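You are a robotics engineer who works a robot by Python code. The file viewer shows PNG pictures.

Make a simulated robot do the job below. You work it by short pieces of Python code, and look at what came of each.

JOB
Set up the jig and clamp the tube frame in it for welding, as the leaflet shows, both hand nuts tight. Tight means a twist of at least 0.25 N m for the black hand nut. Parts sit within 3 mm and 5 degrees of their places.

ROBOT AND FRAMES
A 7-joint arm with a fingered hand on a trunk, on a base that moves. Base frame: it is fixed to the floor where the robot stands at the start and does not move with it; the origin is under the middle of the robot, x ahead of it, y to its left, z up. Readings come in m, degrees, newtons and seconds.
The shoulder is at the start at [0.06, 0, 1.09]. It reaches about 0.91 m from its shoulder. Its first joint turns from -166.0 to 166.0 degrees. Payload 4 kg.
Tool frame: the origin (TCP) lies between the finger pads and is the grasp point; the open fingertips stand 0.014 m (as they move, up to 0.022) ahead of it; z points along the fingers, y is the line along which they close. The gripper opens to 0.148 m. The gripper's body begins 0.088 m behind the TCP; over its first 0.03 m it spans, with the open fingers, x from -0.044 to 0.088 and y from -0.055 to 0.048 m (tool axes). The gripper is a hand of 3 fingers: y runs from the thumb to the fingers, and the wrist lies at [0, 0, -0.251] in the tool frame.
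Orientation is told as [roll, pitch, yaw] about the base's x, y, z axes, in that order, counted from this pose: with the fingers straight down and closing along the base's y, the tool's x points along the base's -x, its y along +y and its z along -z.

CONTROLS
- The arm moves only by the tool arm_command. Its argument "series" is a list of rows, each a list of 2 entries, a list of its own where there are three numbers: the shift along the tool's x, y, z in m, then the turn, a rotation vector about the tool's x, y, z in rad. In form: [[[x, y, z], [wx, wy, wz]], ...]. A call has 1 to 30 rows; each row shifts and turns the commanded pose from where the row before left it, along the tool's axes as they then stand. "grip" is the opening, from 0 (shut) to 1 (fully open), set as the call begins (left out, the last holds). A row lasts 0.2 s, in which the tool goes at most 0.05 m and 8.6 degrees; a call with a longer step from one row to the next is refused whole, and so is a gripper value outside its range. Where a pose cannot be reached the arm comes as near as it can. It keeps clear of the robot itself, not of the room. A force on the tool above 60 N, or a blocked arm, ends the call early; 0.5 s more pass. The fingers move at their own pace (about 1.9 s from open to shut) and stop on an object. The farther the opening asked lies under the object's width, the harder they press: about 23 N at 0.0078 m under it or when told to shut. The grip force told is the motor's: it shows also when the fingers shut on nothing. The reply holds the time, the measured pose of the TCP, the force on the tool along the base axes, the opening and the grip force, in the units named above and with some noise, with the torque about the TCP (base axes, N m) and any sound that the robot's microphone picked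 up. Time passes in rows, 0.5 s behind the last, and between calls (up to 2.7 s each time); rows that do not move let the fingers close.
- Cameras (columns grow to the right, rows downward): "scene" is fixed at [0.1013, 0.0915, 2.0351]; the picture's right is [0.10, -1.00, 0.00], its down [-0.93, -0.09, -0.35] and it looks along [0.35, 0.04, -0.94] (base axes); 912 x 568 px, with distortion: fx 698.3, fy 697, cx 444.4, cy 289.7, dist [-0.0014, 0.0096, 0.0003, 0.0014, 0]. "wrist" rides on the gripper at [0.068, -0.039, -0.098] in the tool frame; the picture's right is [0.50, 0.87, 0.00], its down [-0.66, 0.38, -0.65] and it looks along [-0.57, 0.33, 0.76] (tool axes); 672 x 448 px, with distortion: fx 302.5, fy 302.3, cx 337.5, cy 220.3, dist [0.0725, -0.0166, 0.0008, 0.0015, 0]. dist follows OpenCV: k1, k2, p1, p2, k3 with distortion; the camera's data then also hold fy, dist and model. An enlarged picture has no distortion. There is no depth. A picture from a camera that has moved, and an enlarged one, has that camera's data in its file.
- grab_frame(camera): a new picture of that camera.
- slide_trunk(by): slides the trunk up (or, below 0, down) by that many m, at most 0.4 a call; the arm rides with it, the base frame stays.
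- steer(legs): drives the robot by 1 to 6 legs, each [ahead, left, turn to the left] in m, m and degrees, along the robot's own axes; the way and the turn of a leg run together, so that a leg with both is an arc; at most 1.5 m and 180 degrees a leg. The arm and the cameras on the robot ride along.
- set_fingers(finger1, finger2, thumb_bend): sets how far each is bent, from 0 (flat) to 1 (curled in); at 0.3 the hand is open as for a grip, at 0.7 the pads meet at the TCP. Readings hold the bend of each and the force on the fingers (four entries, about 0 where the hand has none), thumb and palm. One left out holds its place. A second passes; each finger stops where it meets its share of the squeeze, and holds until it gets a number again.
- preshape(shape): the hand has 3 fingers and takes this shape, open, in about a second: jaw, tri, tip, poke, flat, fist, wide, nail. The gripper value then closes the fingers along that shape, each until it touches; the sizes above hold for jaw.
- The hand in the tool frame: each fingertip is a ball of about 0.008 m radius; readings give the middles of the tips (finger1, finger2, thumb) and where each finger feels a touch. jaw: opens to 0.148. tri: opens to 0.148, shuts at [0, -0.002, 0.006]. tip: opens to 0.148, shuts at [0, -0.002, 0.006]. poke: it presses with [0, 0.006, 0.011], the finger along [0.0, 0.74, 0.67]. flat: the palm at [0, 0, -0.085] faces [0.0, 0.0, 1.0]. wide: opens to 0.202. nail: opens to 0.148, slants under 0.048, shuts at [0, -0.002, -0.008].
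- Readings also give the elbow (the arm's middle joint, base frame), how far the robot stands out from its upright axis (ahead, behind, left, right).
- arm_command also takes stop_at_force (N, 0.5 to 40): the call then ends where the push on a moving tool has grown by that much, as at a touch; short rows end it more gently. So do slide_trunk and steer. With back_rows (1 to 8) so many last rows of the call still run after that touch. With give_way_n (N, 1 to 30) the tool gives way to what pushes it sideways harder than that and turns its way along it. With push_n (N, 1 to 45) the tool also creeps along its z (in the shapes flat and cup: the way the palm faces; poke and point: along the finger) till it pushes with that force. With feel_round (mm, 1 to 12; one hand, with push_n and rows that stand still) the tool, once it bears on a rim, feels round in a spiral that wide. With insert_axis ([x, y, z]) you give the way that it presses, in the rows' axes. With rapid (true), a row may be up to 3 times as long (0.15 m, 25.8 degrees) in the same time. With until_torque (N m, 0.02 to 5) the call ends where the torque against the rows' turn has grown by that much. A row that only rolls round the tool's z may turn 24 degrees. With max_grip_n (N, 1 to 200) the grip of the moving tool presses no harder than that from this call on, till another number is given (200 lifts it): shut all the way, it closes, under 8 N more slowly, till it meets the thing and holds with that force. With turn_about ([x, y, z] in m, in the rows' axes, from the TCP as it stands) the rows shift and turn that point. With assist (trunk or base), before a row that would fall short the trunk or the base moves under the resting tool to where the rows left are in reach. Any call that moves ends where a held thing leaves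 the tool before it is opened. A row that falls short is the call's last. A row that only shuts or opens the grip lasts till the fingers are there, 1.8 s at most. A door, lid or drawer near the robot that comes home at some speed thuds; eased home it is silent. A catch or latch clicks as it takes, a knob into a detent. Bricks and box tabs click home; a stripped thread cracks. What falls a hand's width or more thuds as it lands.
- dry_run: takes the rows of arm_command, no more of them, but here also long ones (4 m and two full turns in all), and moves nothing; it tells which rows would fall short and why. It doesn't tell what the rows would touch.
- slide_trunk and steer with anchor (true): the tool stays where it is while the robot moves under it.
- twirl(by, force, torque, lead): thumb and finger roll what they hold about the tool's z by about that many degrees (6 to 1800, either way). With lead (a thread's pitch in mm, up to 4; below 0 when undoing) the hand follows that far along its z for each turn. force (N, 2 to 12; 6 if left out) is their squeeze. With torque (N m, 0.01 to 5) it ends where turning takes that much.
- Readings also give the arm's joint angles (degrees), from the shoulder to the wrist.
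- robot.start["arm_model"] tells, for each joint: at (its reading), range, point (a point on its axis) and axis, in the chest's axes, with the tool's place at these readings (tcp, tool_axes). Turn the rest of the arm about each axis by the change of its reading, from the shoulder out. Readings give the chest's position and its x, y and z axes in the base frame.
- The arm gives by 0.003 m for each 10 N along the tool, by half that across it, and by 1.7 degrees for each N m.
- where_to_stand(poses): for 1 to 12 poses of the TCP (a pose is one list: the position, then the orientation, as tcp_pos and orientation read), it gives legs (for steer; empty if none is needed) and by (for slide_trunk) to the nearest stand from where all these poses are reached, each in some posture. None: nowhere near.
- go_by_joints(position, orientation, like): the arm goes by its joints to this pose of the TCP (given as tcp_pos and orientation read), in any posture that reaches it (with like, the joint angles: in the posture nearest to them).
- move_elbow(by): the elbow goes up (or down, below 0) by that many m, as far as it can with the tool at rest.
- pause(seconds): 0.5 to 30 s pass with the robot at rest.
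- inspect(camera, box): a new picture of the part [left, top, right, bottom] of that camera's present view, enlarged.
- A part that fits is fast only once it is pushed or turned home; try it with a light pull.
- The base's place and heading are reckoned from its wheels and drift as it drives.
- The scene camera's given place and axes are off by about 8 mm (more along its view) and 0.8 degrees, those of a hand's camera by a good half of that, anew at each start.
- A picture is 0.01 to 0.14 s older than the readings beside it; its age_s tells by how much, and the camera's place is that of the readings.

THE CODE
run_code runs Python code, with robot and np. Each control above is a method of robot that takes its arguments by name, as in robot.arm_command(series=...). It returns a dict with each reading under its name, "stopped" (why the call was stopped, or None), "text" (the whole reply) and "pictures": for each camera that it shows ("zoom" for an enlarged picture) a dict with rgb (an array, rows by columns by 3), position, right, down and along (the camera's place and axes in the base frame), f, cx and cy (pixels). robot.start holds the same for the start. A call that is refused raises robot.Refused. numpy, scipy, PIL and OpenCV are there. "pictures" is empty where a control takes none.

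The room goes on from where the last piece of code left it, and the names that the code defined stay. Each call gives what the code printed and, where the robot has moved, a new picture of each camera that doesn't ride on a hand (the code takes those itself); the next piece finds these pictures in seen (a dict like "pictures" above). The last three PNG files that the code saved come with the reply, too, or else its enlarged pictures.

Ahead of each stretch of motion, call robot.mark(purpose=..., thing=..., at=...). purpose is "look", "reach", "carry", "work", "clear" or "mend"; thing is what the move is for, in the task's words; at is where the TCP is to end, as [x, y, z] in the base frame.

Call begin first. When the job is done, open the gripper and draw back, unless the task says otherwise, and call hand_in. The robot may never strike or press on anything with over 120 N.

Request:
begin()

```text
The code runs in /workdir/runs/start0.
t: 0.0
tcp_pos: [0.2934, 0.1363, 1.1276]
orientation: [0.0, 0.1, 0.0]
contact_force: [0.0, 0.4, 0.2]
ft_torque: [0.0, 0.0, 0.02]
gripper_width: 0.1477
gripper_force: 0.0
shape: jaw
bend: [0.3, 0.3, 0.3]
finger forces: [0.0, 0.0, 0.0, 0.0, 0.1, 0.0]
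fingertips: [[0.071, 0.0409, 0.0053], [-0.0711, 0.041, 0.0064], [0.0007, -0.0823, 0.0061]]
joint angles: [-30.1, -14.9, 0.1, 119.6, 0.0, 75.3, -59.8]
elbow: [0.0141, -0.0228, 1.4249]
trunk travel left (down, up): [-0.525, 0.065]
robot x, y, heading: [-0.0022, -0.002, 0.0]
stands out: [0.377, 0.285, 0.327, 0.261]
chest position: [0.0004, 0.0003, 1.09]
chest axes: [[1.0, 0.0, 0.0], [0.0, 1.0, -0.0001], [0.0, 0.0001, 1.0]]
at 0 s; pictures: scene
```

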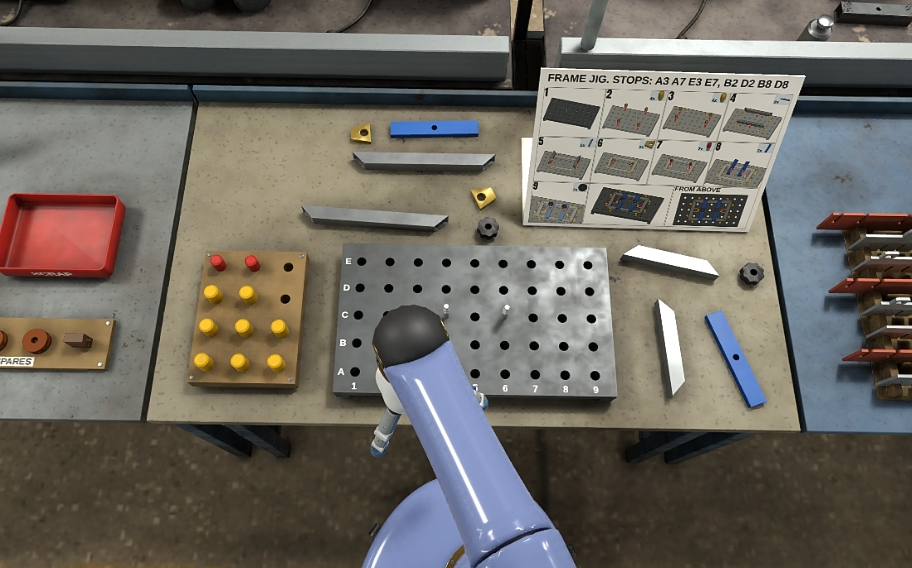

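```python
from PIL import Image
import cv2
print(robot.start.keys())
print({k:v for k,v in robot.start['pictures']['scene'].items() if k!='rgb'})
print(robot.start['arm_model'])
def save(p,name):
    Image.fromarray(p['rgb'] if isinstance(p,dict) else p).save(name)
r=robot.inspect(camera='scene',box=[515,60,815,240]); save(r['pictures']['zoom'],'a.png'); print(r['pictures']['zoom']['rgb'].shape, r['text'])
r=robot.inspect(camera='scene',box=[530,85,670,175]); save(r['pictures']['zoom'],'b.png')
r=robot.inspect(camera='scene',box=[655,85,805,180]); save(r['pictures']['zoom'],'c.png')
```

```text
dict_keys(['stopped', 'text', 't', 'tcp_pos', 'orientation', 'contact_force', 'ft_torque', 'gripper_width', 'gripper_force', 'shape', 'bend', 'finger forces', 'fingertips', 'joint angles', 'elbow', 'trunk travel left (down, up)', 'robot x, y, heading', 'stands out', 'chest position', 'chest axes', 'pictures', 'arm_model'])
{'position': array([0.1013, 0.0915, 2.0351]), 'right': array([ 0.0988, -0.9951,  0.    ]), 'down': array([-0.9305, -0.0924, -0.3546]), 'along': array([ 0.3528,  0.035 , -0.935 ]), 'f': 698.3, 'cx': 444.4, 'cy': 289.7, 'fy': 697.0, 'dist': array([-0.0014,  0.0096,  0.0003,  0.0014,  0.    ]), 'model': 'radial', 'age_s': 0.05}
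{'at': [-30.09, -14.93, 0.08, 119.61, 0.02, 75.32, -59.84], 'range': [[-164.0, 164.0], [-84.0, 118.0], [-147.0, 147.0], [2.0, 147.0], [-164.0, 164.0], [-115.0, 115.0], [-172.0, 172.0]], 'point': [[0.06, -0.0001, -0.1617], [0.06, -0.0001, 0.0002], [0.0375, -0.0131, 0.0978], [0.0155, -0.0259, 0.3348], [0.1101, 0.0291, 0.3439], [0.294, 0.136, 0.2882], [0.294, 0.136, 0.2182]], 'axis': [[0.0, 0.0001, -1.0], [-0.5014, 0.8652, 0.0001], [-0.2228, -0.1292, 0.9663], [-0.5025, 0.8646, -0.0003], [0.8364, 0.486, -0.2534], [-0.5024, 0.8646, 0.0], [0.0, 0.0, -1.0]], 'slides': [False, False, False, False, False, False, False], 'tcp': [0.294, 0.136, 0.0375], 'tool_axes': [[-1.0, 0.0, 0.0], [0.0, 1.0, 0.0], [0.0, 0.0, -1.0]]}
(572, 912, 3) 3.05 times; it has an f, cx and cy of its own
at 0 s; pictures: a.png, b.png, c.png
```

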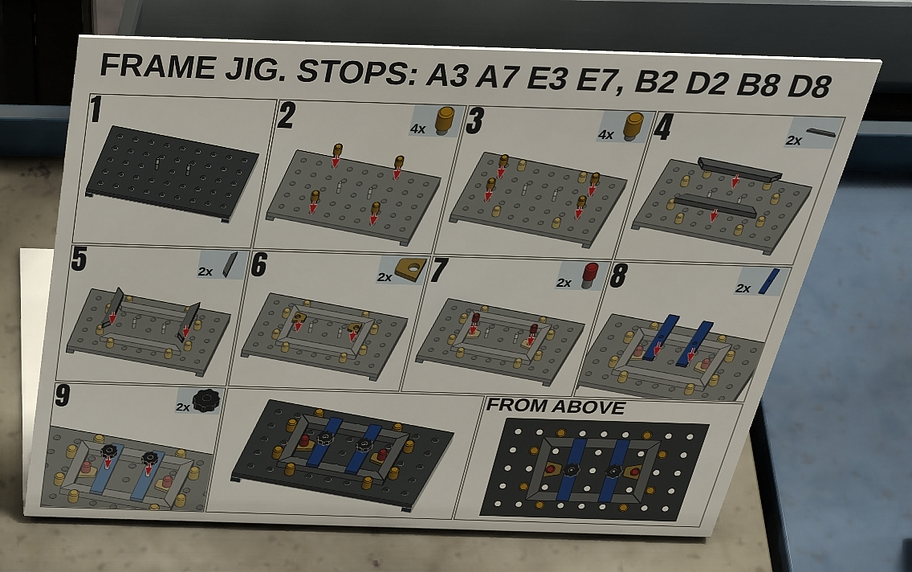

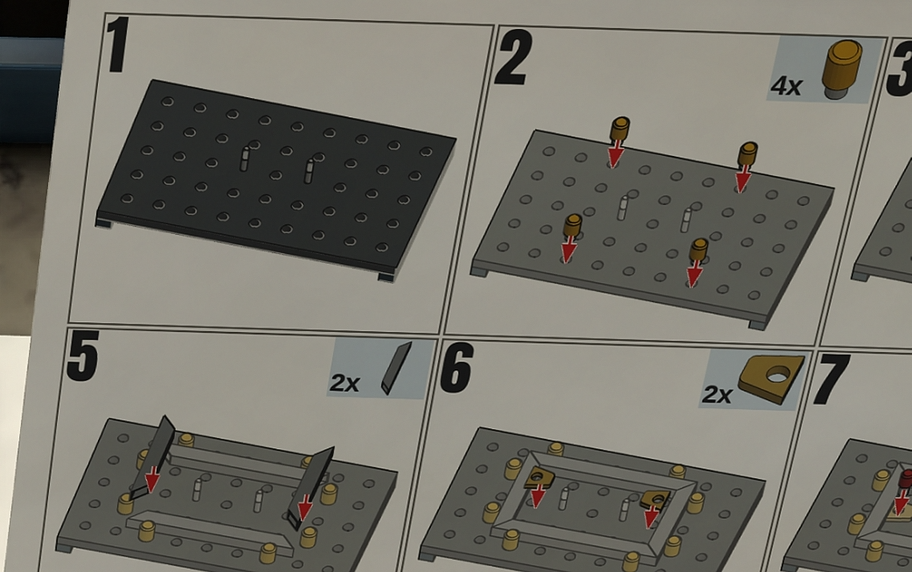

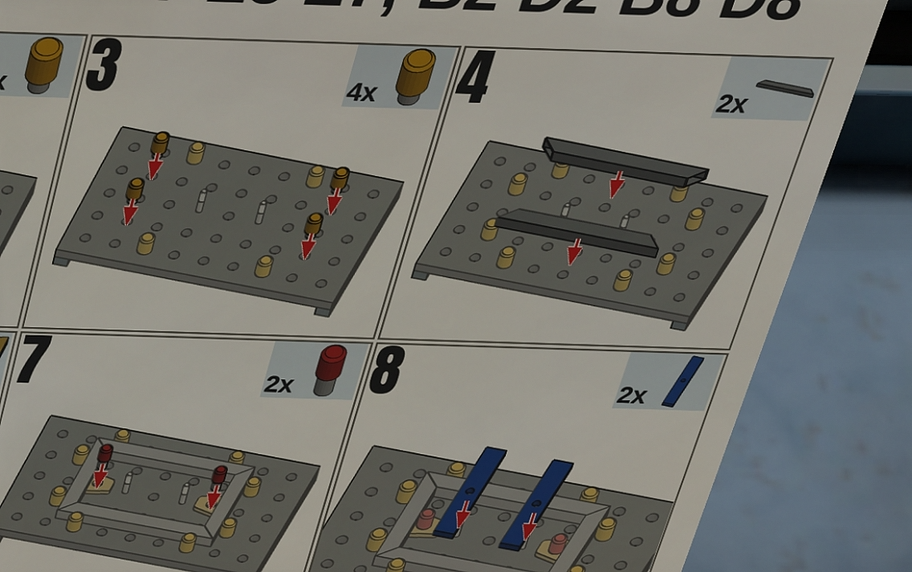

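```python
r=robot.inspect(camera='scene',box=[665,180,760,235]); save(r['pictures']['zoom'],'a.png')
r=robot.inspect(camera='scene',box=[580,175,675,235]); save(r['pictures']['zoom'],'b.png')
r=robot.inspect(camera='scene',box=[525,135,660,230]); save(r['pictures']['zoom'],'c.png')
```

```text
at 0 s; pictures: a.png, b.png, c.png
```

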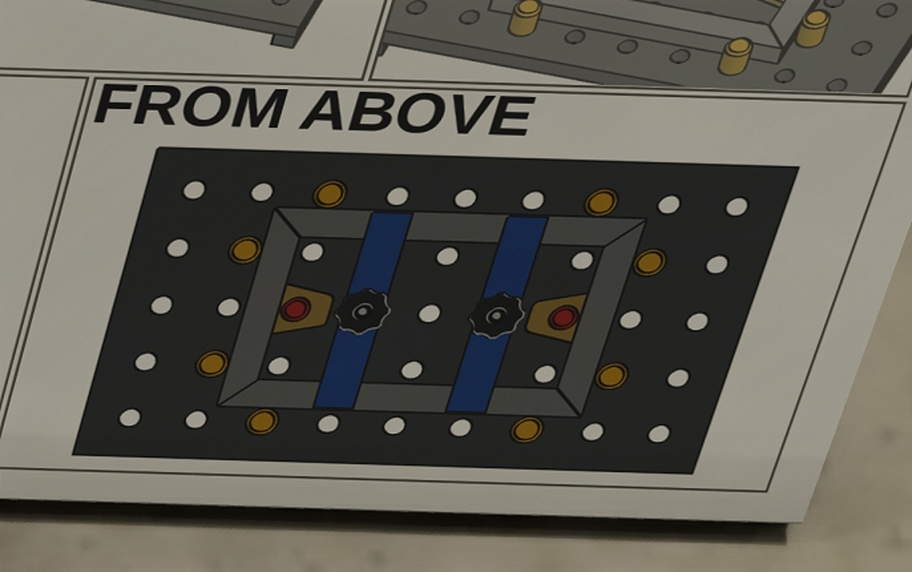

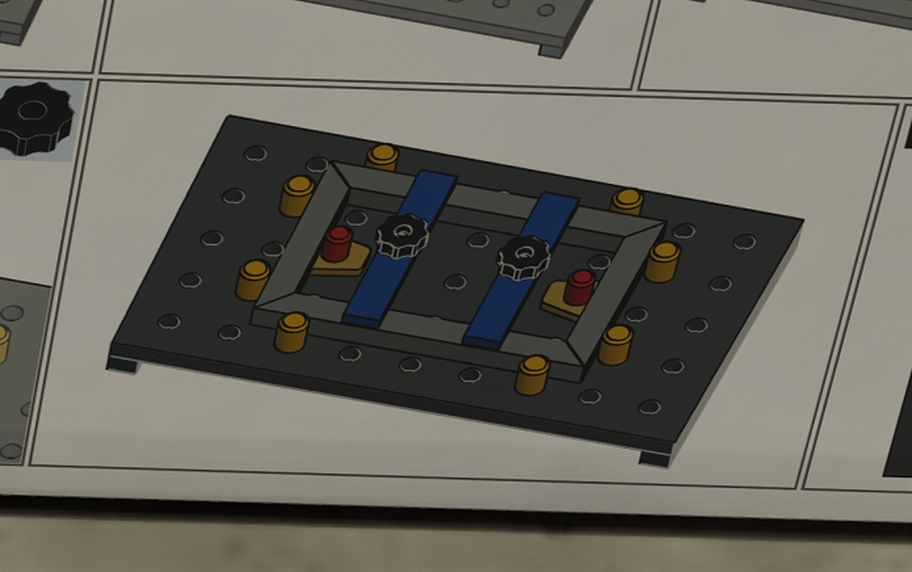

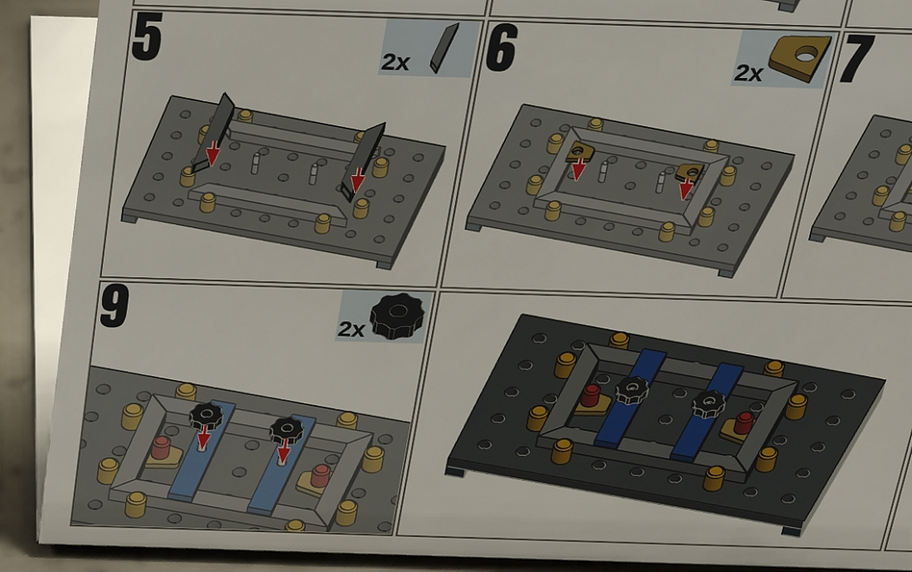

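```python
r=robot.inspect(camera='scene',box=[170,235,400,405]); save(r['pictures']['zoom'],'a.png')
r=robot.inspect(camera='scene',box=[290,105,530,255]); save(r['pictures']['zoom'],'b.png')
r=robot.inspect(camera='scene',box=[570,230,830,420]); save(r['pictures']['zoom'],'c.png')
```

```text
at 0 s; pictures: a.png, b.png, c.png
```

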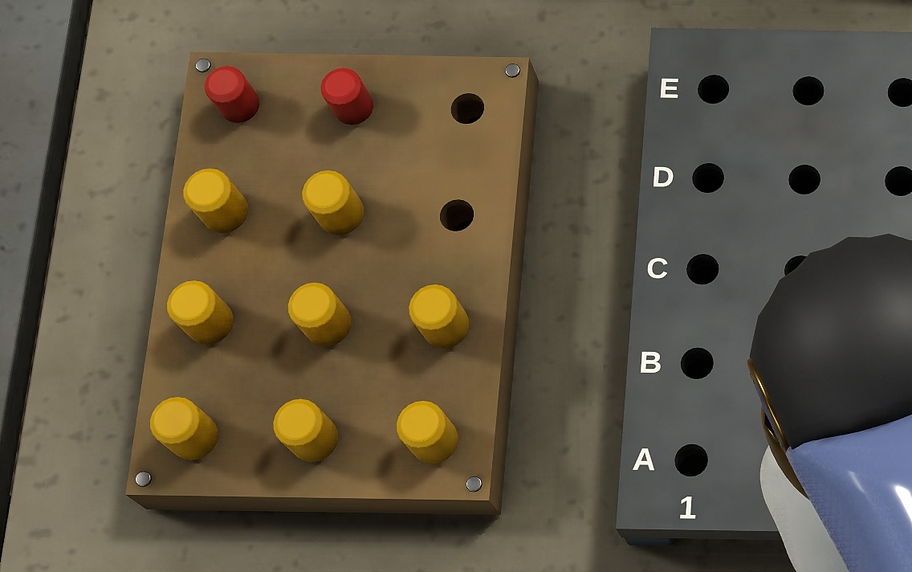

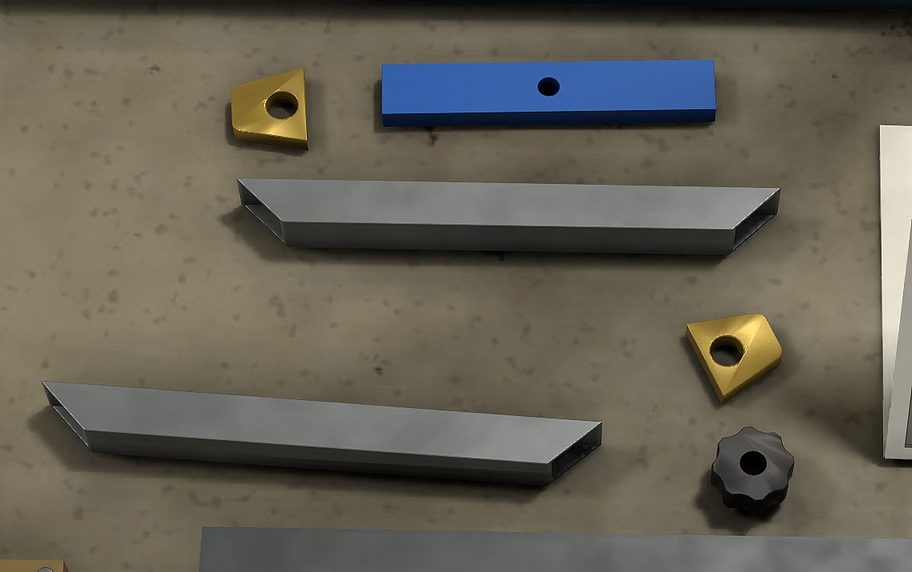

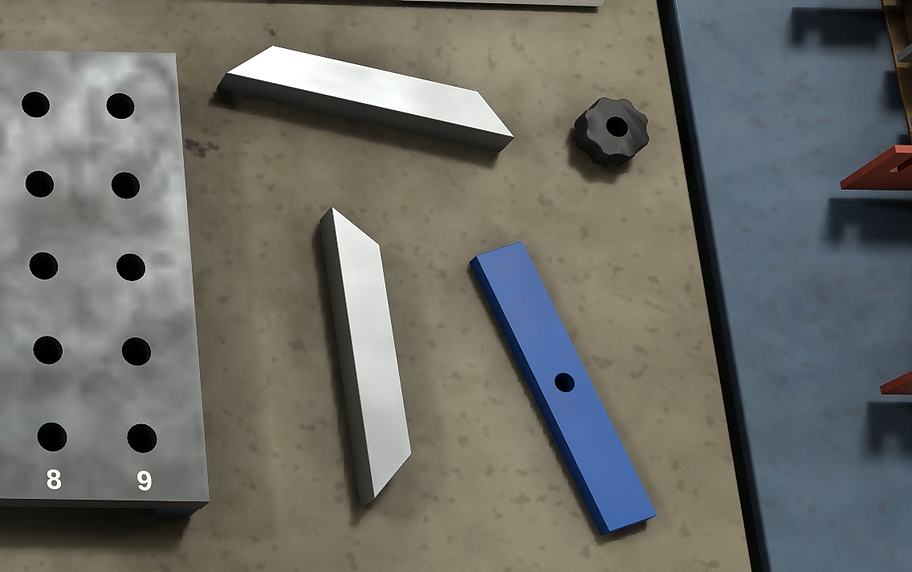

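```python
r=robot.grab_frame(camera='wrist'); W0=r['pictures']['wrist']; save(W0,'a.png'); print({k:v for k,v in W0.items() if k!='rgb'}); print(r['text'])
r=robot.inspect(camera='scene',box=[320,230,630,410]); ZP=r['pictures']['zoom']; save(ZP,'b.png'); print({k:v for k,v in ZP.items() if k!='rgb'})
r=robot.inspect(camera='scene',box=[425,280,535,345]); save(r['pictures']['zoom'],'c.png')
```

```text
{'position': array([0.224 , 0.0977, 1.225 ]), 'right': array([-0.5004,  0.8658, -0.0011]), 'down': array([0.6544, 0.379 , 0.6543]), 'along': array([ 0.5669,  0.3267, -0.7563]), 'f': 302.5, 'cx': 337.5, 'cy': 220.3, 'fy': 302.3, 'dist': array([ 0.0725, -0.0166,  0.0008,  0.0015,  0.    ]), 'model': 'radial', 'age_s': 0.04}
taken
{'position': array([0.1013, 0.0915, 2.0351]), 'right': array([ 0.0988, -0.9951,  0.    ]), 'down': array([-0.9305, -0.0924, -0.3546]), 'along': array([ 0.3528,  0.035 , -0.935 ]), 'f': 2054.9, 'cx': 366.3, 'cy': 196.4, 'age_s': 0.05}
at 0 s; pictures: a.png, b.png, c.png
```

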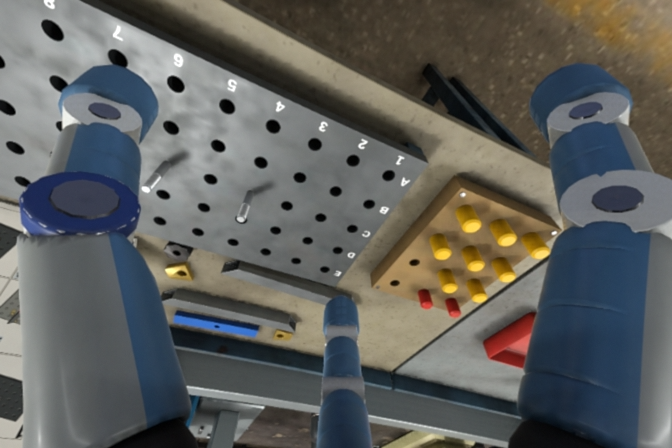

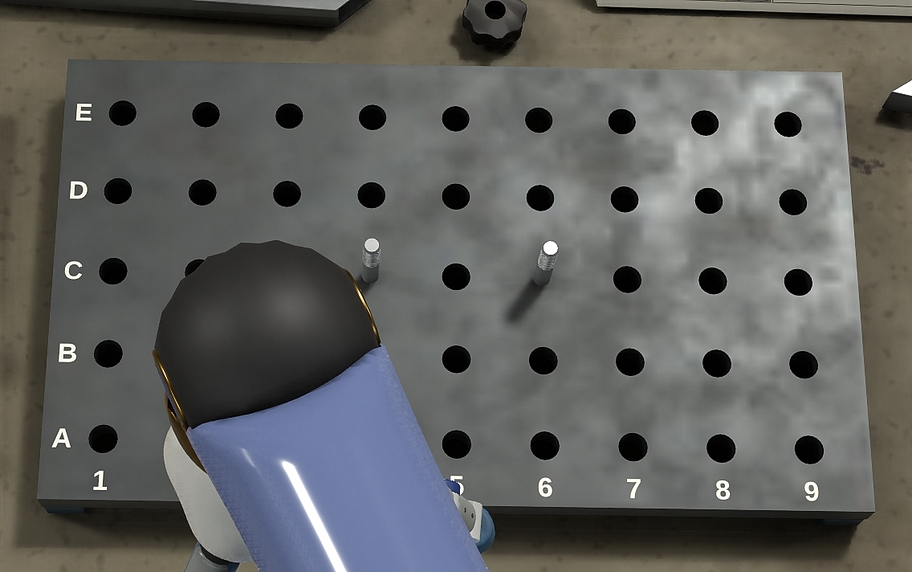

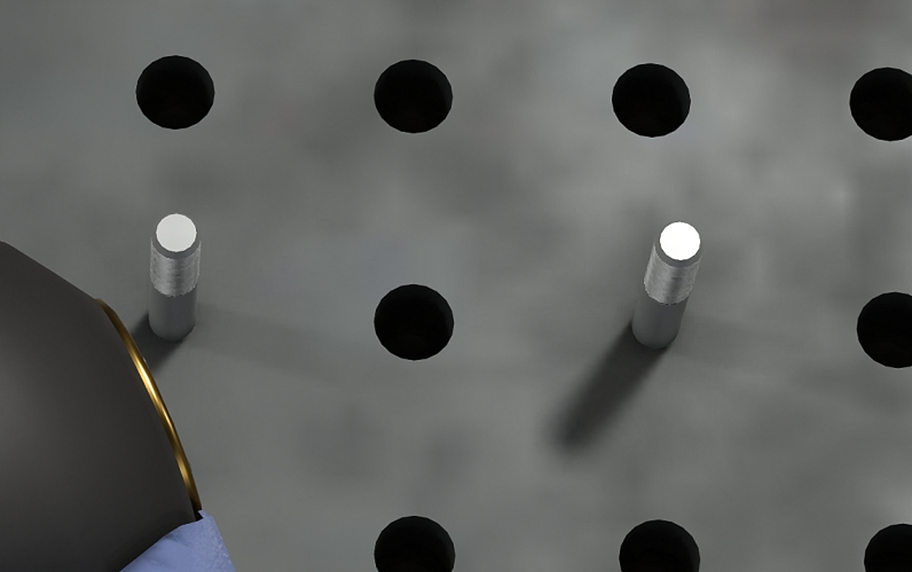

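```python
from scipy.spatial.transform import Rotation as Rot
from scipy.optimize import least_squares
from scipy import ndimage as ndi
np.set_printoptions(precision=4,suppress=True,linewidth=160)
def camR(p):
    R=np.array([p['right'],p['down'],p['along']],float).T
    U,_,Vt=np.linalg.svd(R); return U@Vt
def K(p): return np.array([[p['f'],0,p['cx']],[0,p.get('fy',p['f']),p['cy']],[0,0,1.]])
def D(p): return np.array(p.get('dist',np.zeros(5)),float)
def ray(p,uv):
    uv=np.atleast_2d(np.array(uv,float))
    n=cv2.undistortPoints(uv.reshape(-1,1,2),K(p),D(p)).reshape(-1,2)
    d=np.c_[n,np.ones(len(n))]@camR(p).T
    return d/np.linalg.norm(d,axis=1,keepdims=True)
def onz(p,uv,z):
    d=ray(p,uv); o=np.array(p['position']); t=(z-o[2])/d[:,2]
    return (o+d*t[:,None]).squeeze()
def proj(p,X):
    X=np.atleast_2d(np.array(X,float)); c=(X-np.array(p['position']))@camR(p)
    uv,_=cv2.projectPoints(c,np.zeros(3),np.zeros(3),K(p),D(p)); return uv.reshape(-1,2).squeeze()
def blobs(p,thr=35,amin=30,amax=3000):
    g=p['rgb'].astype(float).mean(2); m=g<thr
    l,n=ndi.label(m); out=[]
    for i in range(1,n+1):
        ys,xs=np.nonzero(l==i)
        if amin<=len(xs)<=amax:
            c=np.cov(xs,ys); fill=len(xs)/(4*np.pi*np.sqrt(max(np.linalg.det(c),1e-6)))
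            out.append((xs.mean(),ys.mean(),len(xs),fill))
    return np.array(out)
b=blobs(ZP,35,300,900); b=b[b[:,3]>0.97]; print(len(b))
X=onz(ZP,b[:,:2],0.85); print(X[:12])
# assign
col=np.round((b[:,0]-456)/ (83+ (b[:,1]-115)*5/330)).astype(int); row=np.array([np.argmin(abs(np.array([445,358,276,196,118])-(v-(u-456)*0.016))) for u,v in b[:,:2]])-2
SG=(b[:,:2],row,col)
def grid(par,row,col):
    x,y,z,a,pit=par; c,s=np.cos(a),np.sin(a)
    lx=np.array(row)*pit; ly=-np.array(col)*pit
    return np.c_[x+c*lx-s*ly,y+s*lx+c*ly,np.full(np.size(lx),z)]
res=least_squares(lambda q:(proj(ZP,grid(list(q)+[0.05],row,col))-b[:,:2]).ravel(),[0.5,0.05,0.85,0]); print(res.x,np.degrees(res.x[3]),np.std(res.fun))
PS=res.x
print(proj(W0,grid(list(res.x)+[0.05],[-2,-2,-2,2],[-4,0,3,-4])))
bw=blobs(W0,50,15,500); print(bw)
```

```text
36
[[ 0.6836  0.0669  0.85  ]
 [ 0.5892  0.2937  0.85  ]
 [ 0.5933  0.2416  0.85  ]
 [ 0.5976  0.1896  0.85  ]
 [ 0.6018  0.1376  0.85  ]
 [ 0.606   0.0857  0.85  ]
 [ 0.6102  0.0338  0.85  ]
 [ 0.6144 -0.0179  0.85  ]
 [ 0.6186 -0.0697  0.85  ]
 [ 0.6228 -0.1214  0.85  ]
 [ 0.5371  0.2892  0.85  ]
 [ 0.5414  0.2371  0.85  ]]
[0.4856 0.0774 0.9044 0.0785] 4.500354260608278 13.404490240435175
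[[397.6024 181.1693]
 [238.435  112.4031]
 [ 66.841   36.3701]
 [330.9678 273.254 ]]
[[ 245.6286    2.3857   70.        0.8868]
 [ 348.1739    6.5      46.        0.7856]
 [ 305.3514   21.4324   37.        0.8757]
 [  52.0772   29.8456  272.        0.9963]
 [ 318.5305   39.1098  164.        0.8237]
 [ 340.3438   49.1562   32.        0.9371]
 [ 117.4369   58.2793  222.        0.9918]
 [ 347.7333   54.5333   15.        0.8717]
 [   1.3514   62.6757   37.        0.9269]
 [ 416.5      64.5      16.        0.9561]
 [  57.8642   82.679   162.        0.9741]
 [ 175.3901   83.7802  182.        0.9946]
 [ 386.2174   79.9565   23.        0.9364]
 [ 585.037    94.8889   27.        0.951 ]
 [   6.3655  107.6966  145.        0.9776]
 [ 226.6974  106.0592  152.        0.9924]
 [ 272.7313  125.9851  134.        0.9921]
 [ 170.562   127.3358  137.        0.9929]
 [  58.7407  125.2222   27.        0.9538]
 [ 314.4052  144.0345  116.        0.992 ]
 [ 217.7965  145.5664  113.        0.9901]
 [  14.848   147.464   125.        0.9922]
 [ 352.5741  160.1389  108.        0.9926]
 [ 260.52    162.1     100.        0.9911]
 [ 388.163   175.25     92.        0.9896]
 [  83.75    173.95     60.        0.6534]
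 [ 299.3956  177.0659   91.        0.9897]
 [  42.4107  180.0893   56.        0.5941]
 [ 210.3452  178.8929   84.        0.9904]
 [  22.1628  180.907    86.        0.9869]
 [  43.4706  186.6471   17.        0.6284]
 [ 127.5     189.0556   18.        0.7616]
 [  61.5067  209.8507  375.        0.4272]
 [ 335.2099  190.9136   81.        0.9907]
 [ 162.8219  194.3151   73.        0.9885]
 [  27.6667  197.4667   15.        0.789 ]
 [ 135.6087  200.1304   23.        0.6819]
 [ 116.05    207.8375   80.        0.7407]
 [ 368.6806  203.6111   72.        0.9851]
 [ 286.3714  205.4429   70.        0.9887]
 [ 428.16    207.48     25.        0.8069]
 [ 599.0833  206.8333   24.        0.6434]
 [ 203.5672  207.1343   67.        0.9828]
 [ 621.9756  209.8293   41.        0.8122]
 [ 420.4444  216.1111   18.        0.9476]
 [ 320.3385  217.3692   65.        0.9847]
 [ 159.381   220.5873   63.        0.9824]
 [   9.4595  228.3243   37.        0.9068]
 [ 125.2045  230.3636   88.        0.8401]
 [ 351.8136  228.322    59.        0.9817]
 [ 275.2807  229.9298   57.        0.9883]
 [ 197.4909  231.6727   55.        0.9808]
 [  68.6667  233.       42.        0.8485]
 [ 439.25    235.125    16.        0.9561]
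 [ 307.2692  240.1731   52.        0.9813]
 [ 232.6327  241.6531   49.        0.9833]
 [ 181.9747  246.4557   79.        0.5778]
 [ 470.3448  247.4138   29.        0.9634]
 [ 337.2115  250.0192   52.        0.9839]
 [ 265.1875  251.4792   48.        0.9868]
 [ 176.6     252.6667   30.        0.9684]
 [ 501.0357  258.9643   28.        0.8937]
 [ 516.3139  279.7883  137.        0.9293]
 [ 295.7045  260.5      44.        0.9833]
 [ 414.      262.       37.        0.9883]
 [ 324.3846  269.1538   39.        0.9729]
 [ 446.3077  270.5769   26.        0.9821]
 [ 181.7059  273.0588   17.        0.9729]
 [ 475.1304  280.4783   23.        0.9773]
 [ 394.3667  282.6333   30.        0.9725]
 [ 226.6975  300.1744  367.        0.8659]
 [ 424.7303  294.2472   89.        0.9547]
 [ 167.2154  295.3846   65.        0.9014]
 [ 452.3956  303.0549   91.        0.9202]
 [ 566.5     305.       16.     1273.2395]
 [ 475.5625  309.0625   16.        0.9403]
 [ 217.4461  319.621   343.        0.9328]
 [ 510.636   325.7463  272.        0.8963]
 [ 292.      324.2258   31.        0.9263]
 [ 579.0667  349.3667   30.        0.5893]
 [ 510.8     354.5286   70.        0.6528]
 [ 570.25    373.3125   16.        0.8573]
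 [  10.075   379.       40.        0.9072]
 [ 192.2069  398.5517   29.        0.8549]
 [ 207.1991  409.8768  211.        0.5329]
 [ 294.6923  414.5641   39.        0.9189]
 [ 314.0962  421.2885   52.        0.7579]
 [ 279.      420.       25.        0.8922]
 [ 270.      420.1667   18.        0.8909]
 [ 400.2653  434.7143   49.        0.8842]
 [ 448.4348  443.9752  161.        0.8893]
 [ 245.22    445.69    100.        0.7959]
 [ 477.8696  445.4565   46.        0.9005]]
at 0 s; pictures: none, as the robot has not moved
```

```python
keep=b[:,1]>80
b=b[keep]; row=row[keep]; col=col[keep]
res=least_squares(lambda q:(proj(ZP,grid(list(q)+[0.05],row,col))-b[:,:2]).ravel(),[0.5,0.05,0.85,0]); print(res.x,np.degrees(res.x[3]),np.std(res.fun))
PS=res.x; SG=(b[:,:2].copy(),row.copy(),col.copy())
RR,CC=np.meshgrid(range(-2,3),range(-4,5),indexing='ij'); RR=RR.ravel(); CC=CC.ravel()
def match(p,par,bl,tol=14):
    uv=proj(p,grid(par,RR,CC)); o=[]
    for i,u in enumerate(uv):
        d=np.linalg.norm(bl[:,:2]-u,axis=1); j=d.argmin()
        if d[j]<tol: o.append((bl[j,0],bl[j,1],RR[i],CC[i]))
    return np.array(o)
bw=bw[bw[:,3]>0.97]
m=match(W0,list(PS)+[0.05],bw,12); print(len(m))
res=least_squares(lambda q:(proj(W0,grid(list(q)+[0.05],m[:,2],m[:,3]))-m[:,:2]).ravel(),PS,loss='soft_l1'); print(res.x,np.degrees(res.x[3]),np.std(res.fun))
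m=match(W0,list(res.x)+[0.05],bw,4); print(len(m))
res=least_squares(lambda q:(proj(W0,grid(list(q)+[0.05],m[:,2],m[:,3]))-m[:,:2]).ravel(),PS,loss='soft_l1'); print(res.x,np.degrees(res.x[3]),np.std(res.fun))
M0=m
# free pose of the wrist camera relative to the grid
def pnp(p,m,par):
    P=grid(par,m[:,2],m[:,3])
    def f(q):
        pp=dict(p); R=Rot.from_rotvec(q[3:]).as_matrix()@camR(p); pp['right'],pp['down'],pp['along']=R.T; pp['position']=np.array(p['position'])+q[:3]
        return (proj(pp,P)-m[:,:2]).ravel()
    r=least_squares(f,np.zeros(6)); return r.x,np.std(r.fun)
q,s=pnp(W0,m,list(res.x)+[0.05]); print(q[:3],np.degrees(q[3:]),s)
q,s=pnp(ZP,np.c_[SG[0],SG[1],SG[2]],list(res.x)+[0.05]); print(q[:3],np.degrees(q[3:]),s)
```

```text
[0.4862 0.0775 0.8973 0.0829] 4.749699880401013 0.40874508426623607
23
[0.4876 0.0648 0.9004 0.0856] 4.903954066886159 0.14945589822907154
33
[0.4876 0.0648 0.9004 0.0851] 4.877582844754361 0.3204767914659157
[ 0.001  -0.0011  0.0012] [0.1442 0.2071 0.0466] 0.28206311040420656
[0.0012 0.0033 0.0027] [-0.7664 -0.0109 -0.0735] 0.05417899679098739
at 0 s; pictures: none, as the robot has not moved
```

```python
PL=np.array([0.4876,0.0648,0.9004,0.0851,0.05])
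SQ=q.copy()
def fixs(p):
    pp=dict(p); R=Rot.from_rotvec(SQ[3:]).as_matrix()@camR(p); pp['right'],pp['down'],pp['along']=R.T; pp['position']=np.array(p['position'])+SQ[:3]; return pp
def zoom(cam,box,name=None):
    p=robot.inspect(camera=cam,box=[int(v) for v in box])['pictures']['zoom']
    if name: save(p,name)
    return p
ZR=zoom('scene',[185,245,315,395],'a.png')
ZWR=zoom('wrist',[360,165,570,330],'b.png')
ZWF=zoom('wrist',[140,230,360,360],'c.png')
print(ZR['f'],ZWR['f'],ZWF['f'])
```

```text
2653.1 827.2 944.1
at 0 s; pictures: a.png, b.png, c.png
```

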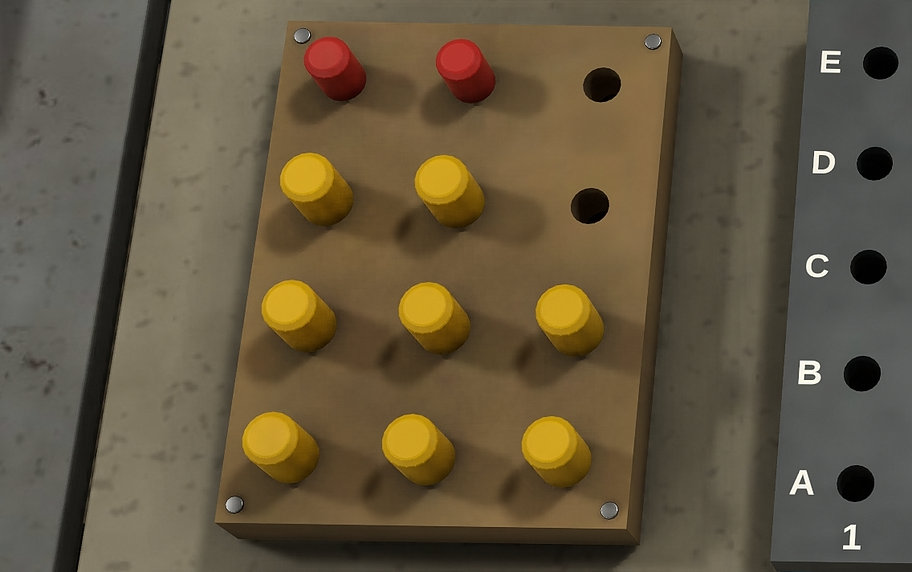

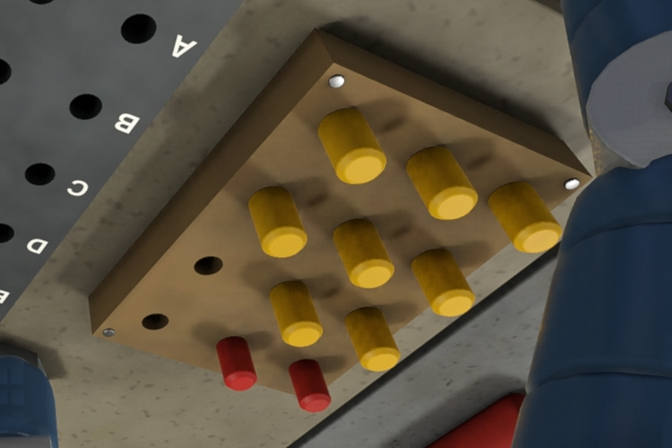

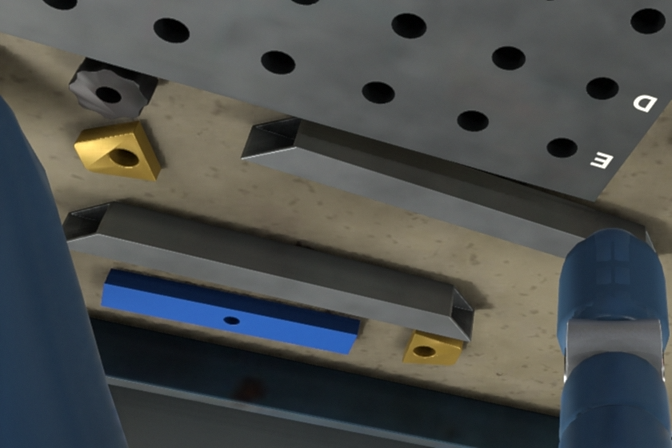

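```python
def tri(obs):
    A=np.zeros((3,3)); bb=np.zeros(3)
    for p,uv in obs:
        d=ray(p,uv)[0]; M=np.eye(3)-np.outer(d,d); A+=M; bb+=M@np.array(p['position'])
    X=np.linalg.solve(A,bb)
    e=[np.linalg.norm(np.cross(ray(p,uv)[0],X-np.array(p['position']))) for p,uv in obs]
    return X,max(e)
ZRf=fixs(ZR)
pairs={'y31':((550,439),(366,165)),'y21':((406,437),(455,205)),'y11':((267,434),(541,239)),
'y32':((563,306),(286,242)),'y22':((424,304),(375,273)),'y12':((286,302),(456,303)),
'y23':((441,177),(304,334)),'y13':((306,175),(381,359)),'r2':((458,59),(241,380)),'r1':((326,57),(315,402)),
'h3':((590,206),(208,265)),'h4':((602,85),(155,321)),'s31':((609,510),(336,81)),'s11':((234,504),(572,184)),
'ctop':((627,528),(330,60)),'cbot':((638,544),(318,29))}
for k,(a,c) in pairs.items():
    X,e=tri([(ZRf,a),(ZWR,c)]); print(k,X,round(e,4))
ZF=zoom('scene',[290,105,530,255]); ZFf=fixs(ZF)
pairs={'L1 tipR':((601,422),(242,159)),'L1 innerR top':((552,463),(296,146)),'L1 innerR bot':((551,485),(301,119)),
'L2 innerL top':((285,221),(451,317)),'L2 innerL bot':((287,247),(454,285)),'L2 tipL':((237,179),(471,341)),'L2 innerR top':((734,229),(98,233)),'L2 innerR bot':((732,255),(109,202)),
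'strap hole':((549,86),(231,320)),'strap c':((382,65),(351,354)),'strap c2':((715,60),(102,306)),'w1 hole':((726,351),(123,157)),'w2 hole':((281,104),(424,351)),'nut hole':((753,462),(107,95))}
for k,(a,c) in pairs.items():
    X,e=tri([(ZFf,a),(ZWF,c)]); print(k,X,round(e,4))
```

```text
y31 [0.3693 0.3859 0.9249] 0.0019
y21 [0.3656 0.4476 0.9233] 0.0005
y11 [0.3604 0.5071 0.9237] 0.0009
y32 [0.4302 0.3916 0.9235] 0.0012
y22 [0.425  0.4524 0.9229] 0.0013
y12 [0.42   0.5124 0.923 ] 0.001
y23 [0.4845 0.4564 0.9238] 0.0009
y13 [0.4799 0.5164 0.9231] 0.0006
r2 [0.5441 0.4613 0.9193] 0.0003
r1 [0.5392 0.5211 0.919 ] 0.0001
h3 [0.4891 0.3958 0.8924] 0.0
h4 [0.5487 0.4009 0.8926] 0.0001
s31 [0.3498 0.3622 0.8931] 0.0001
s11 [0.3361 0.5259 0.8925] 0.0001
ctop [0.3437 0.354  0.8886] 0.0001
cbot [0.3418 0.3534 0.8639] 0.0002
L1 tipR [0.6818 0.13   0.8879] 0.0007
L1 innerR top [0.6581 0.1521 0.8863] 0.0014
L1 innerR bot [0.6541 0.1509 0.8705] 0.0001
L2 innerL top [0.7757 0.2976 0.8877] 0.0015
L2 innerL bot [0.7754 0.2978 0.8637] 0.0004
L2 tipL [0.798  0.3238 0.8871] 0.0003
L2 innerR top [0.7958 0.0744 0.8871] 0.0007
L2 innerR bot [0.7929 0.0731 0.8668] 0.0
strap hole [0.8772 0.1749 0.8748] 0.0002
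strap c [0.8803 0.2629 0.8747] 0.0014
strap c2 [0.9011 0.0922 0.8761] 0.0012
w1 hole [0.7348 0.0719 0.873 ] 0.0001
w2 hole [0.8537 0.3105 0.872 ] 0.0001
nut hole [0.6697 0.0546 0.8847] 0.0001
at 0 s; pictures: 017_zoom.png
```

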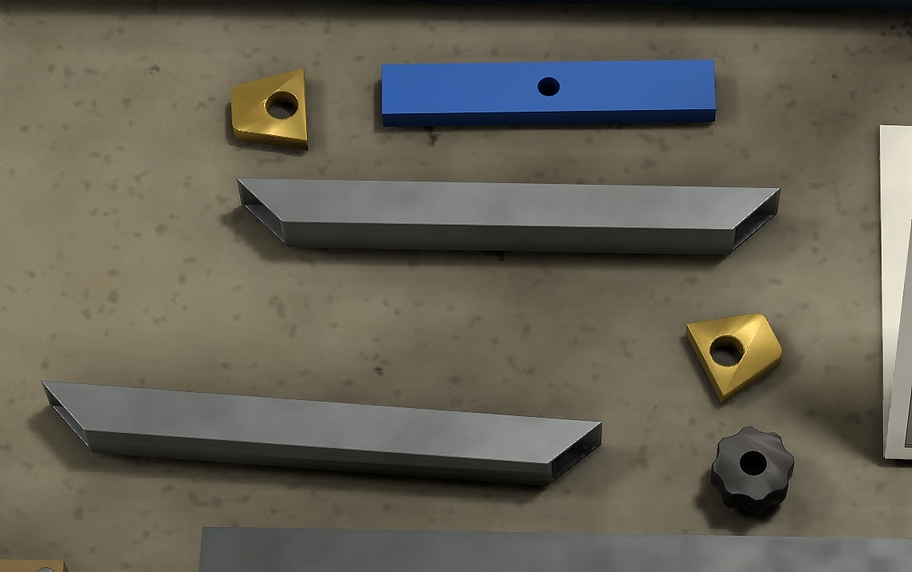

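```python
Z1=zoom('scene',[445,180,525,245],'a.png')
Z2=zoom('scene',[335,112,415,175],'b.png')
Z3=zoom('scene',[715,248,790,298],'c.png')
print(Z1['f'],Z2['f'],Z3['f'])
```

```text
6122.1 6314.6 7976.9
at 0 s; pictures: a.png, b.png, c.png
```

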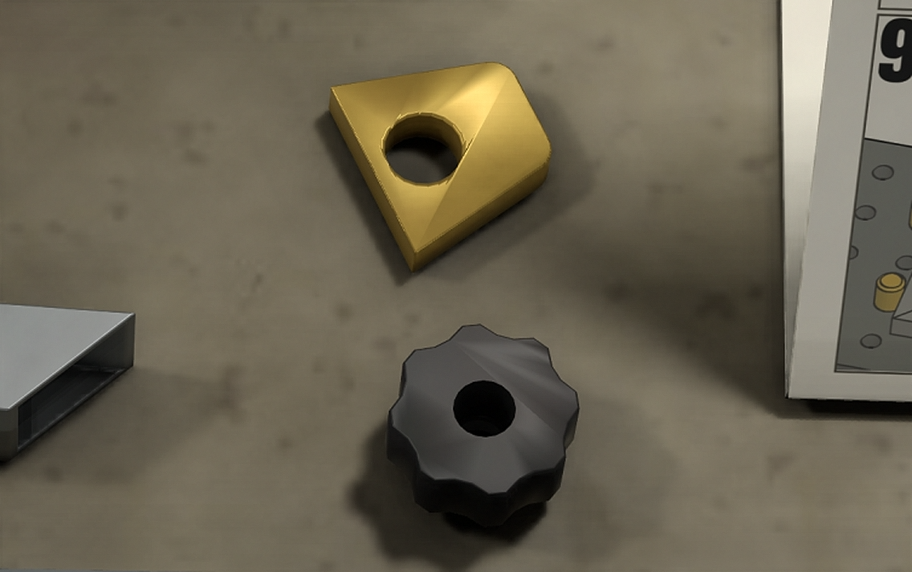

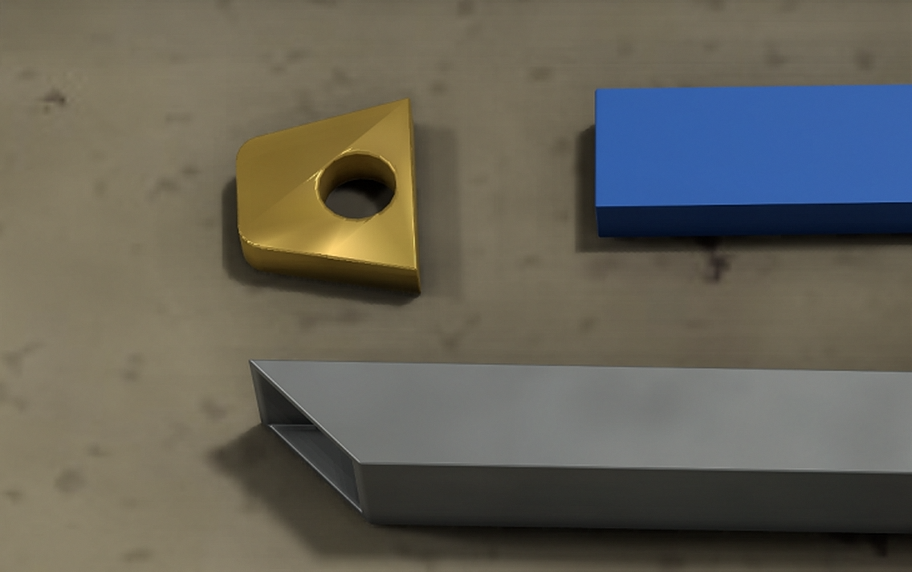

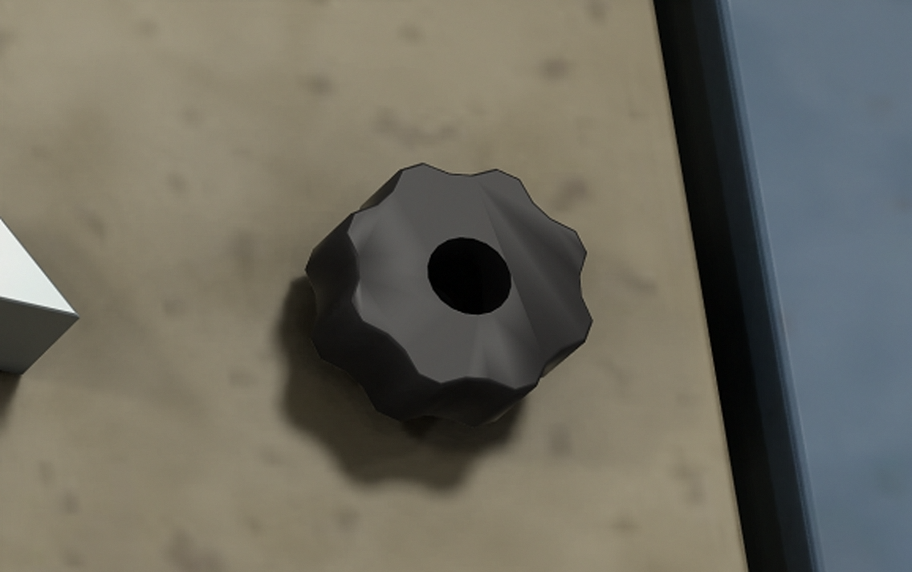

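```python
zoom('scene',[640,88,740,150],'a.png')
zoom('scene',[685,140,790,195],'b.png')
zoom('scene',[525,178,605,228],'c.png');
```

```text
at 0 s; pictures: a.png, b.png, c.png
```

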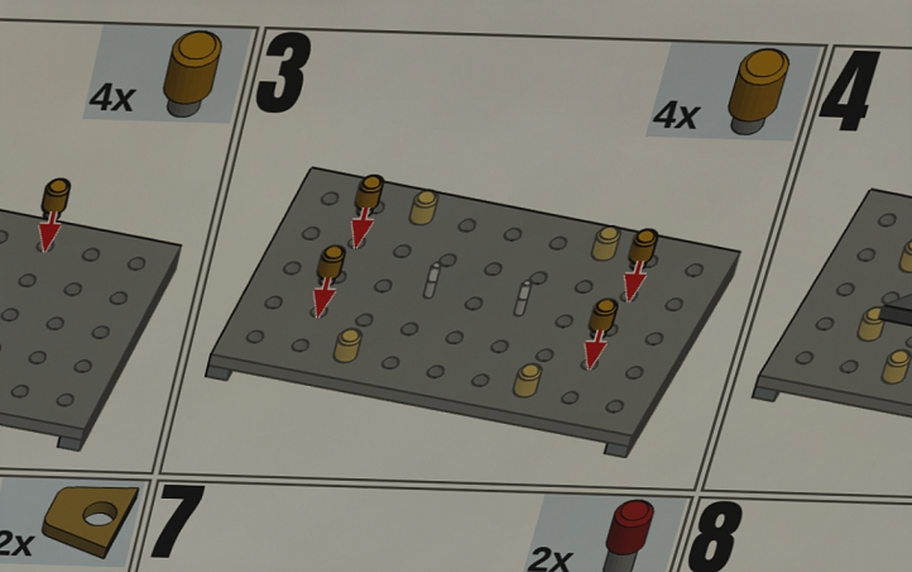

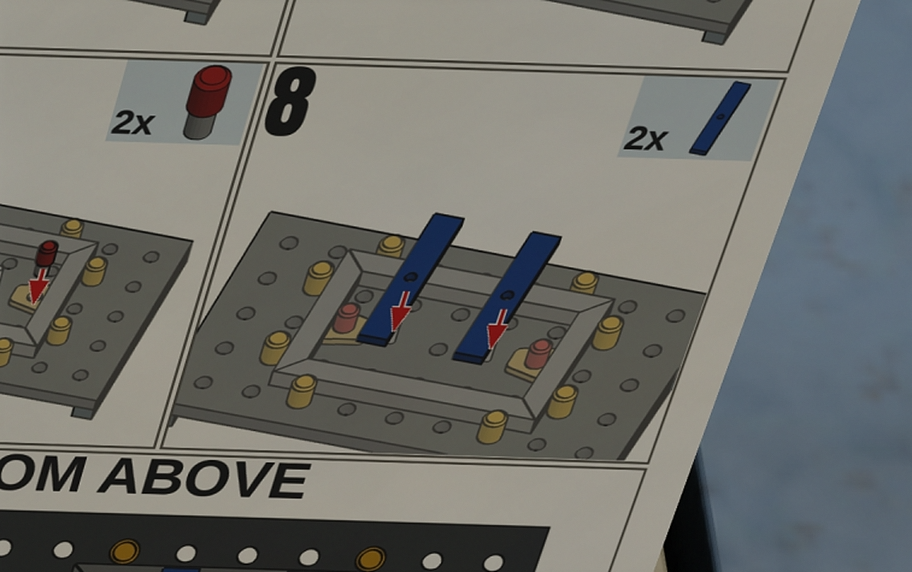

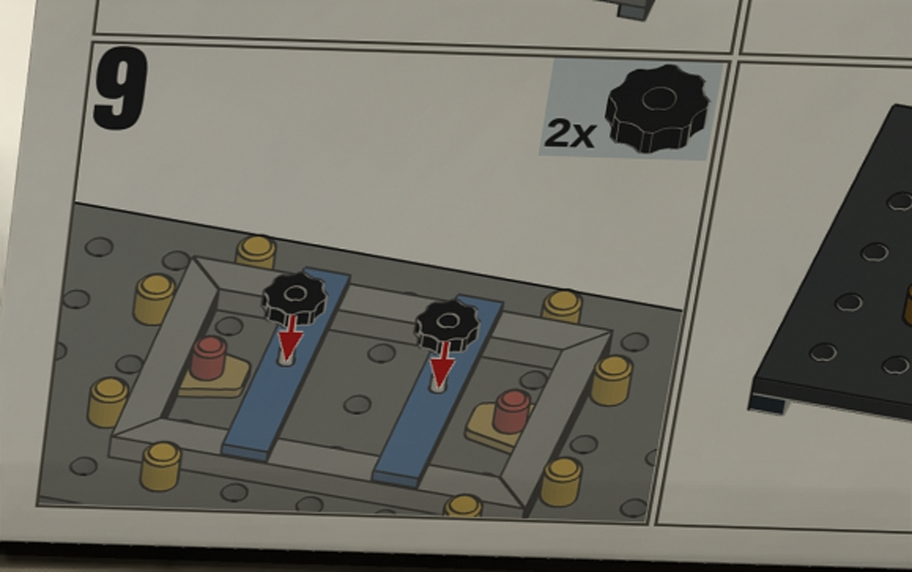

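```python
ZB=0.8625
Z1f,Z2f,Z3f=fixs(Z1),fixs(Z2),fixs(Z3)
def show(name,p,uv,z):
    X=onz(p,uv,z); print(name); print(X[:,:2].T, '\n sides',np.linalg.norm(np.roll(X,-1,0)-X,axis=1)); return X
w1=show('w1',Z1f,[(331,87),(415,252),(553,160),(507,60)],0.8725); print(onz(Z1f,[(424,149),(384,149),(465,149)],0.8725))
w2=show('w2',Z2f,[(409,99),(417,268),(239,243),(236,143)],0.8725); print(onz(Z2f,[(357,185),(317,185),(397,185)],0.8725))
print('thick w2',onz(Z2f,(417,268),0.8725),onz(Z2f,(420,293),ZB))
print('thick strap',onz(Z2f,(597,207),0.8745),onz(Z2f,(599,237),ZB))
print('thick tube',onz(Z2f,(359,463),0.8875),onz(Z2f,(369,523),ZB))
print('nut1',onz(Z1f,[(484,408),(454,408),(515,408),(389,412),(579,405)],0.8847))
print('nut2',onz(Z3f,[(469,276),(428,276),(511,276)],0.8847))
L1=show('L1',ZFf,[(41,380),(601,422),(552,463),(86,430)],0.8875)
L2=show('L2',ZFf,[(237,179),(780,188),(734,229),(285,221)],0.8875)
B1=show('B1',ZFf,[(382,65),(714,60),(716,109),(383,114)],0.8745); print(onz(ZFf,[(549,86),(538,86),(560,86)],0.8745))
ZG=zoom('scene',[570,230,830,420]); ZGf=fixs(ZG)
S1=show('S1',ZGf,[(227,73),(514,137),(477,91),(273,46)],0.8875)
S2=show('S2',ZGf,[(333,207),(373,501),(411,454),(379,245)],0.8875)
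B2=show('B2',ZGf,[(476,256),(522,241),(656,516),(610,532)],0.8745); print(onz(ZGf,[(564,382)],0.8745))
print('head',onz(ZRf,[(522,439),(578,439)],0.9235),onz(ZRf,[(436,59),(481,59)],0.919))
print('hole d',onz(fixs(ZP),[(442,277),(470.5,277)],0.9004))
ZS=zoom('scene',[425,280,535,345]); ZSf=fixs(ZS)
for c,uv in [(-1,(176,232)),(1,(680,241))]:
    P0=grid(PL,[0],[c])[0]
    zs=np.linspace(0.9,1.0,1001); e=[np.linalg.norm(proj(ZSf,[P0[0],P0[1],z])-uv) for z in zs]; print('stud',P0,zs[np.argmin(e)],min(e))
print(onz(ZSf,[(151,245),(201,245)],0.955))
```

```text
w1
[[0.7482 0.7105 0.7356 0.7588]
 [0.0925 0.0714 0.0437 0.0553]] 
 sides [0.0432 0.0374 0.0259 0.0387]
[[0.7354 0.0714 0.8725]
 [0.7345 0.0799 0.8725]
 [0.7363 0.0627 0.8725]]
w2
[[0.8758 0.8338 0.836  0.8608]
 [0.3018 0.2944 0.3331 0.3374]] 
 sides [0.0426 0.0388 0.0252 0.0386]
[[0.853  0.31   0.8725]
 [0.8521 0.3186 0.8725]
 [0.854  0.3015 0.8725]]
thick w2 [0.8338 0.2944 0.8725] [0.8339 0.2946 0.8625]
thick strap [0.8518 0.2577 0.8745] [0.852  0.258  0.8625]
thick tube [0.7762 0.2975 0.8875] [0.7766 0.2978 0.8625]
nut1 [[0.6694 0.0544 0.8847]
 [0.6687 0.0606 0.8847]
 [0.67   0.0479 0.8847]
 [0.6664 0.074  0.8847]
 [0.6721 0.0347 0.8847]]
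nut2 [[ 0.6281 -0.4255  0.8847]
 [ 0.6274 -0.419   0.8847]
 [ 0.6288 -0.4321  0.8847]]
L1
[[0.6763 0.682  0.6578 0.6519]
 [0.4016 0.1293 0.1507 0.3755]] 
 sides [0.2723 0.0323 0.225  0.0357]
L2
[[0.7979 0.8214 0.7955 0.7765]
 [0.3235 0.0526 0.0737 0.2963]] 
 sides [0.2719 0.0334 0.2234 0.0346]
B1
[[0.8809 0.9021 0.8728 0.8517]
 [0.2616 0.0916 0.0882 0.2575]] 
 sides [0.1714 0.0296 0.1706 0.0295]
[[0.8774 0.1747 0.8745]
 [0.8768 0.1804 0.8745]
 [0.878  0.1691 0.8745]]
S1
[[ 0.6378  0.6139  0.6415  0.6585]
 [-0.192  -0.3626 -0.3417 -0.2196]] 
 sides [0.1722 0.0347 0.1232 0.0345]
S2
[[ 0.5583  0.3853  0.4143  0.5373]
 [-0.2547 -0.275  -0.2968 -0.2812]] 
 sides [0.1741 0.0363 0.124  0.0338]
B2
[[ 0.5412  0.5534  0.396   0.3843]
 [-0.3423 -0.3698 -0.4382 -0.4118]] 
 sides [0.03   0.1716 0.0289 0.1716]
[ 0.4693 -0.3903  0.8745]
head [[0.3702 0.3977 0.9235]
 [0.3727 0.3738 0.9235]] [[0.5434 0.4712 0.919 ]
 [0.5455 0.4508 0.919 ]]
hole d [[0.4863 0.0728 0.9004]
 [0.488  0.0562 0.9004]]
stud [0.4834 0.1146 0.9004] 0.9536 0.5826899258099351
stud [0.4918 0.015  0.9004] 0.9533 1.0207198167830482
[[0.4797 0.1191 0.955 ]
 [0.4807 0.1093 0.955 ]]
at 0 s; pictures: 024_zoom.png, 025_zoom.png
```

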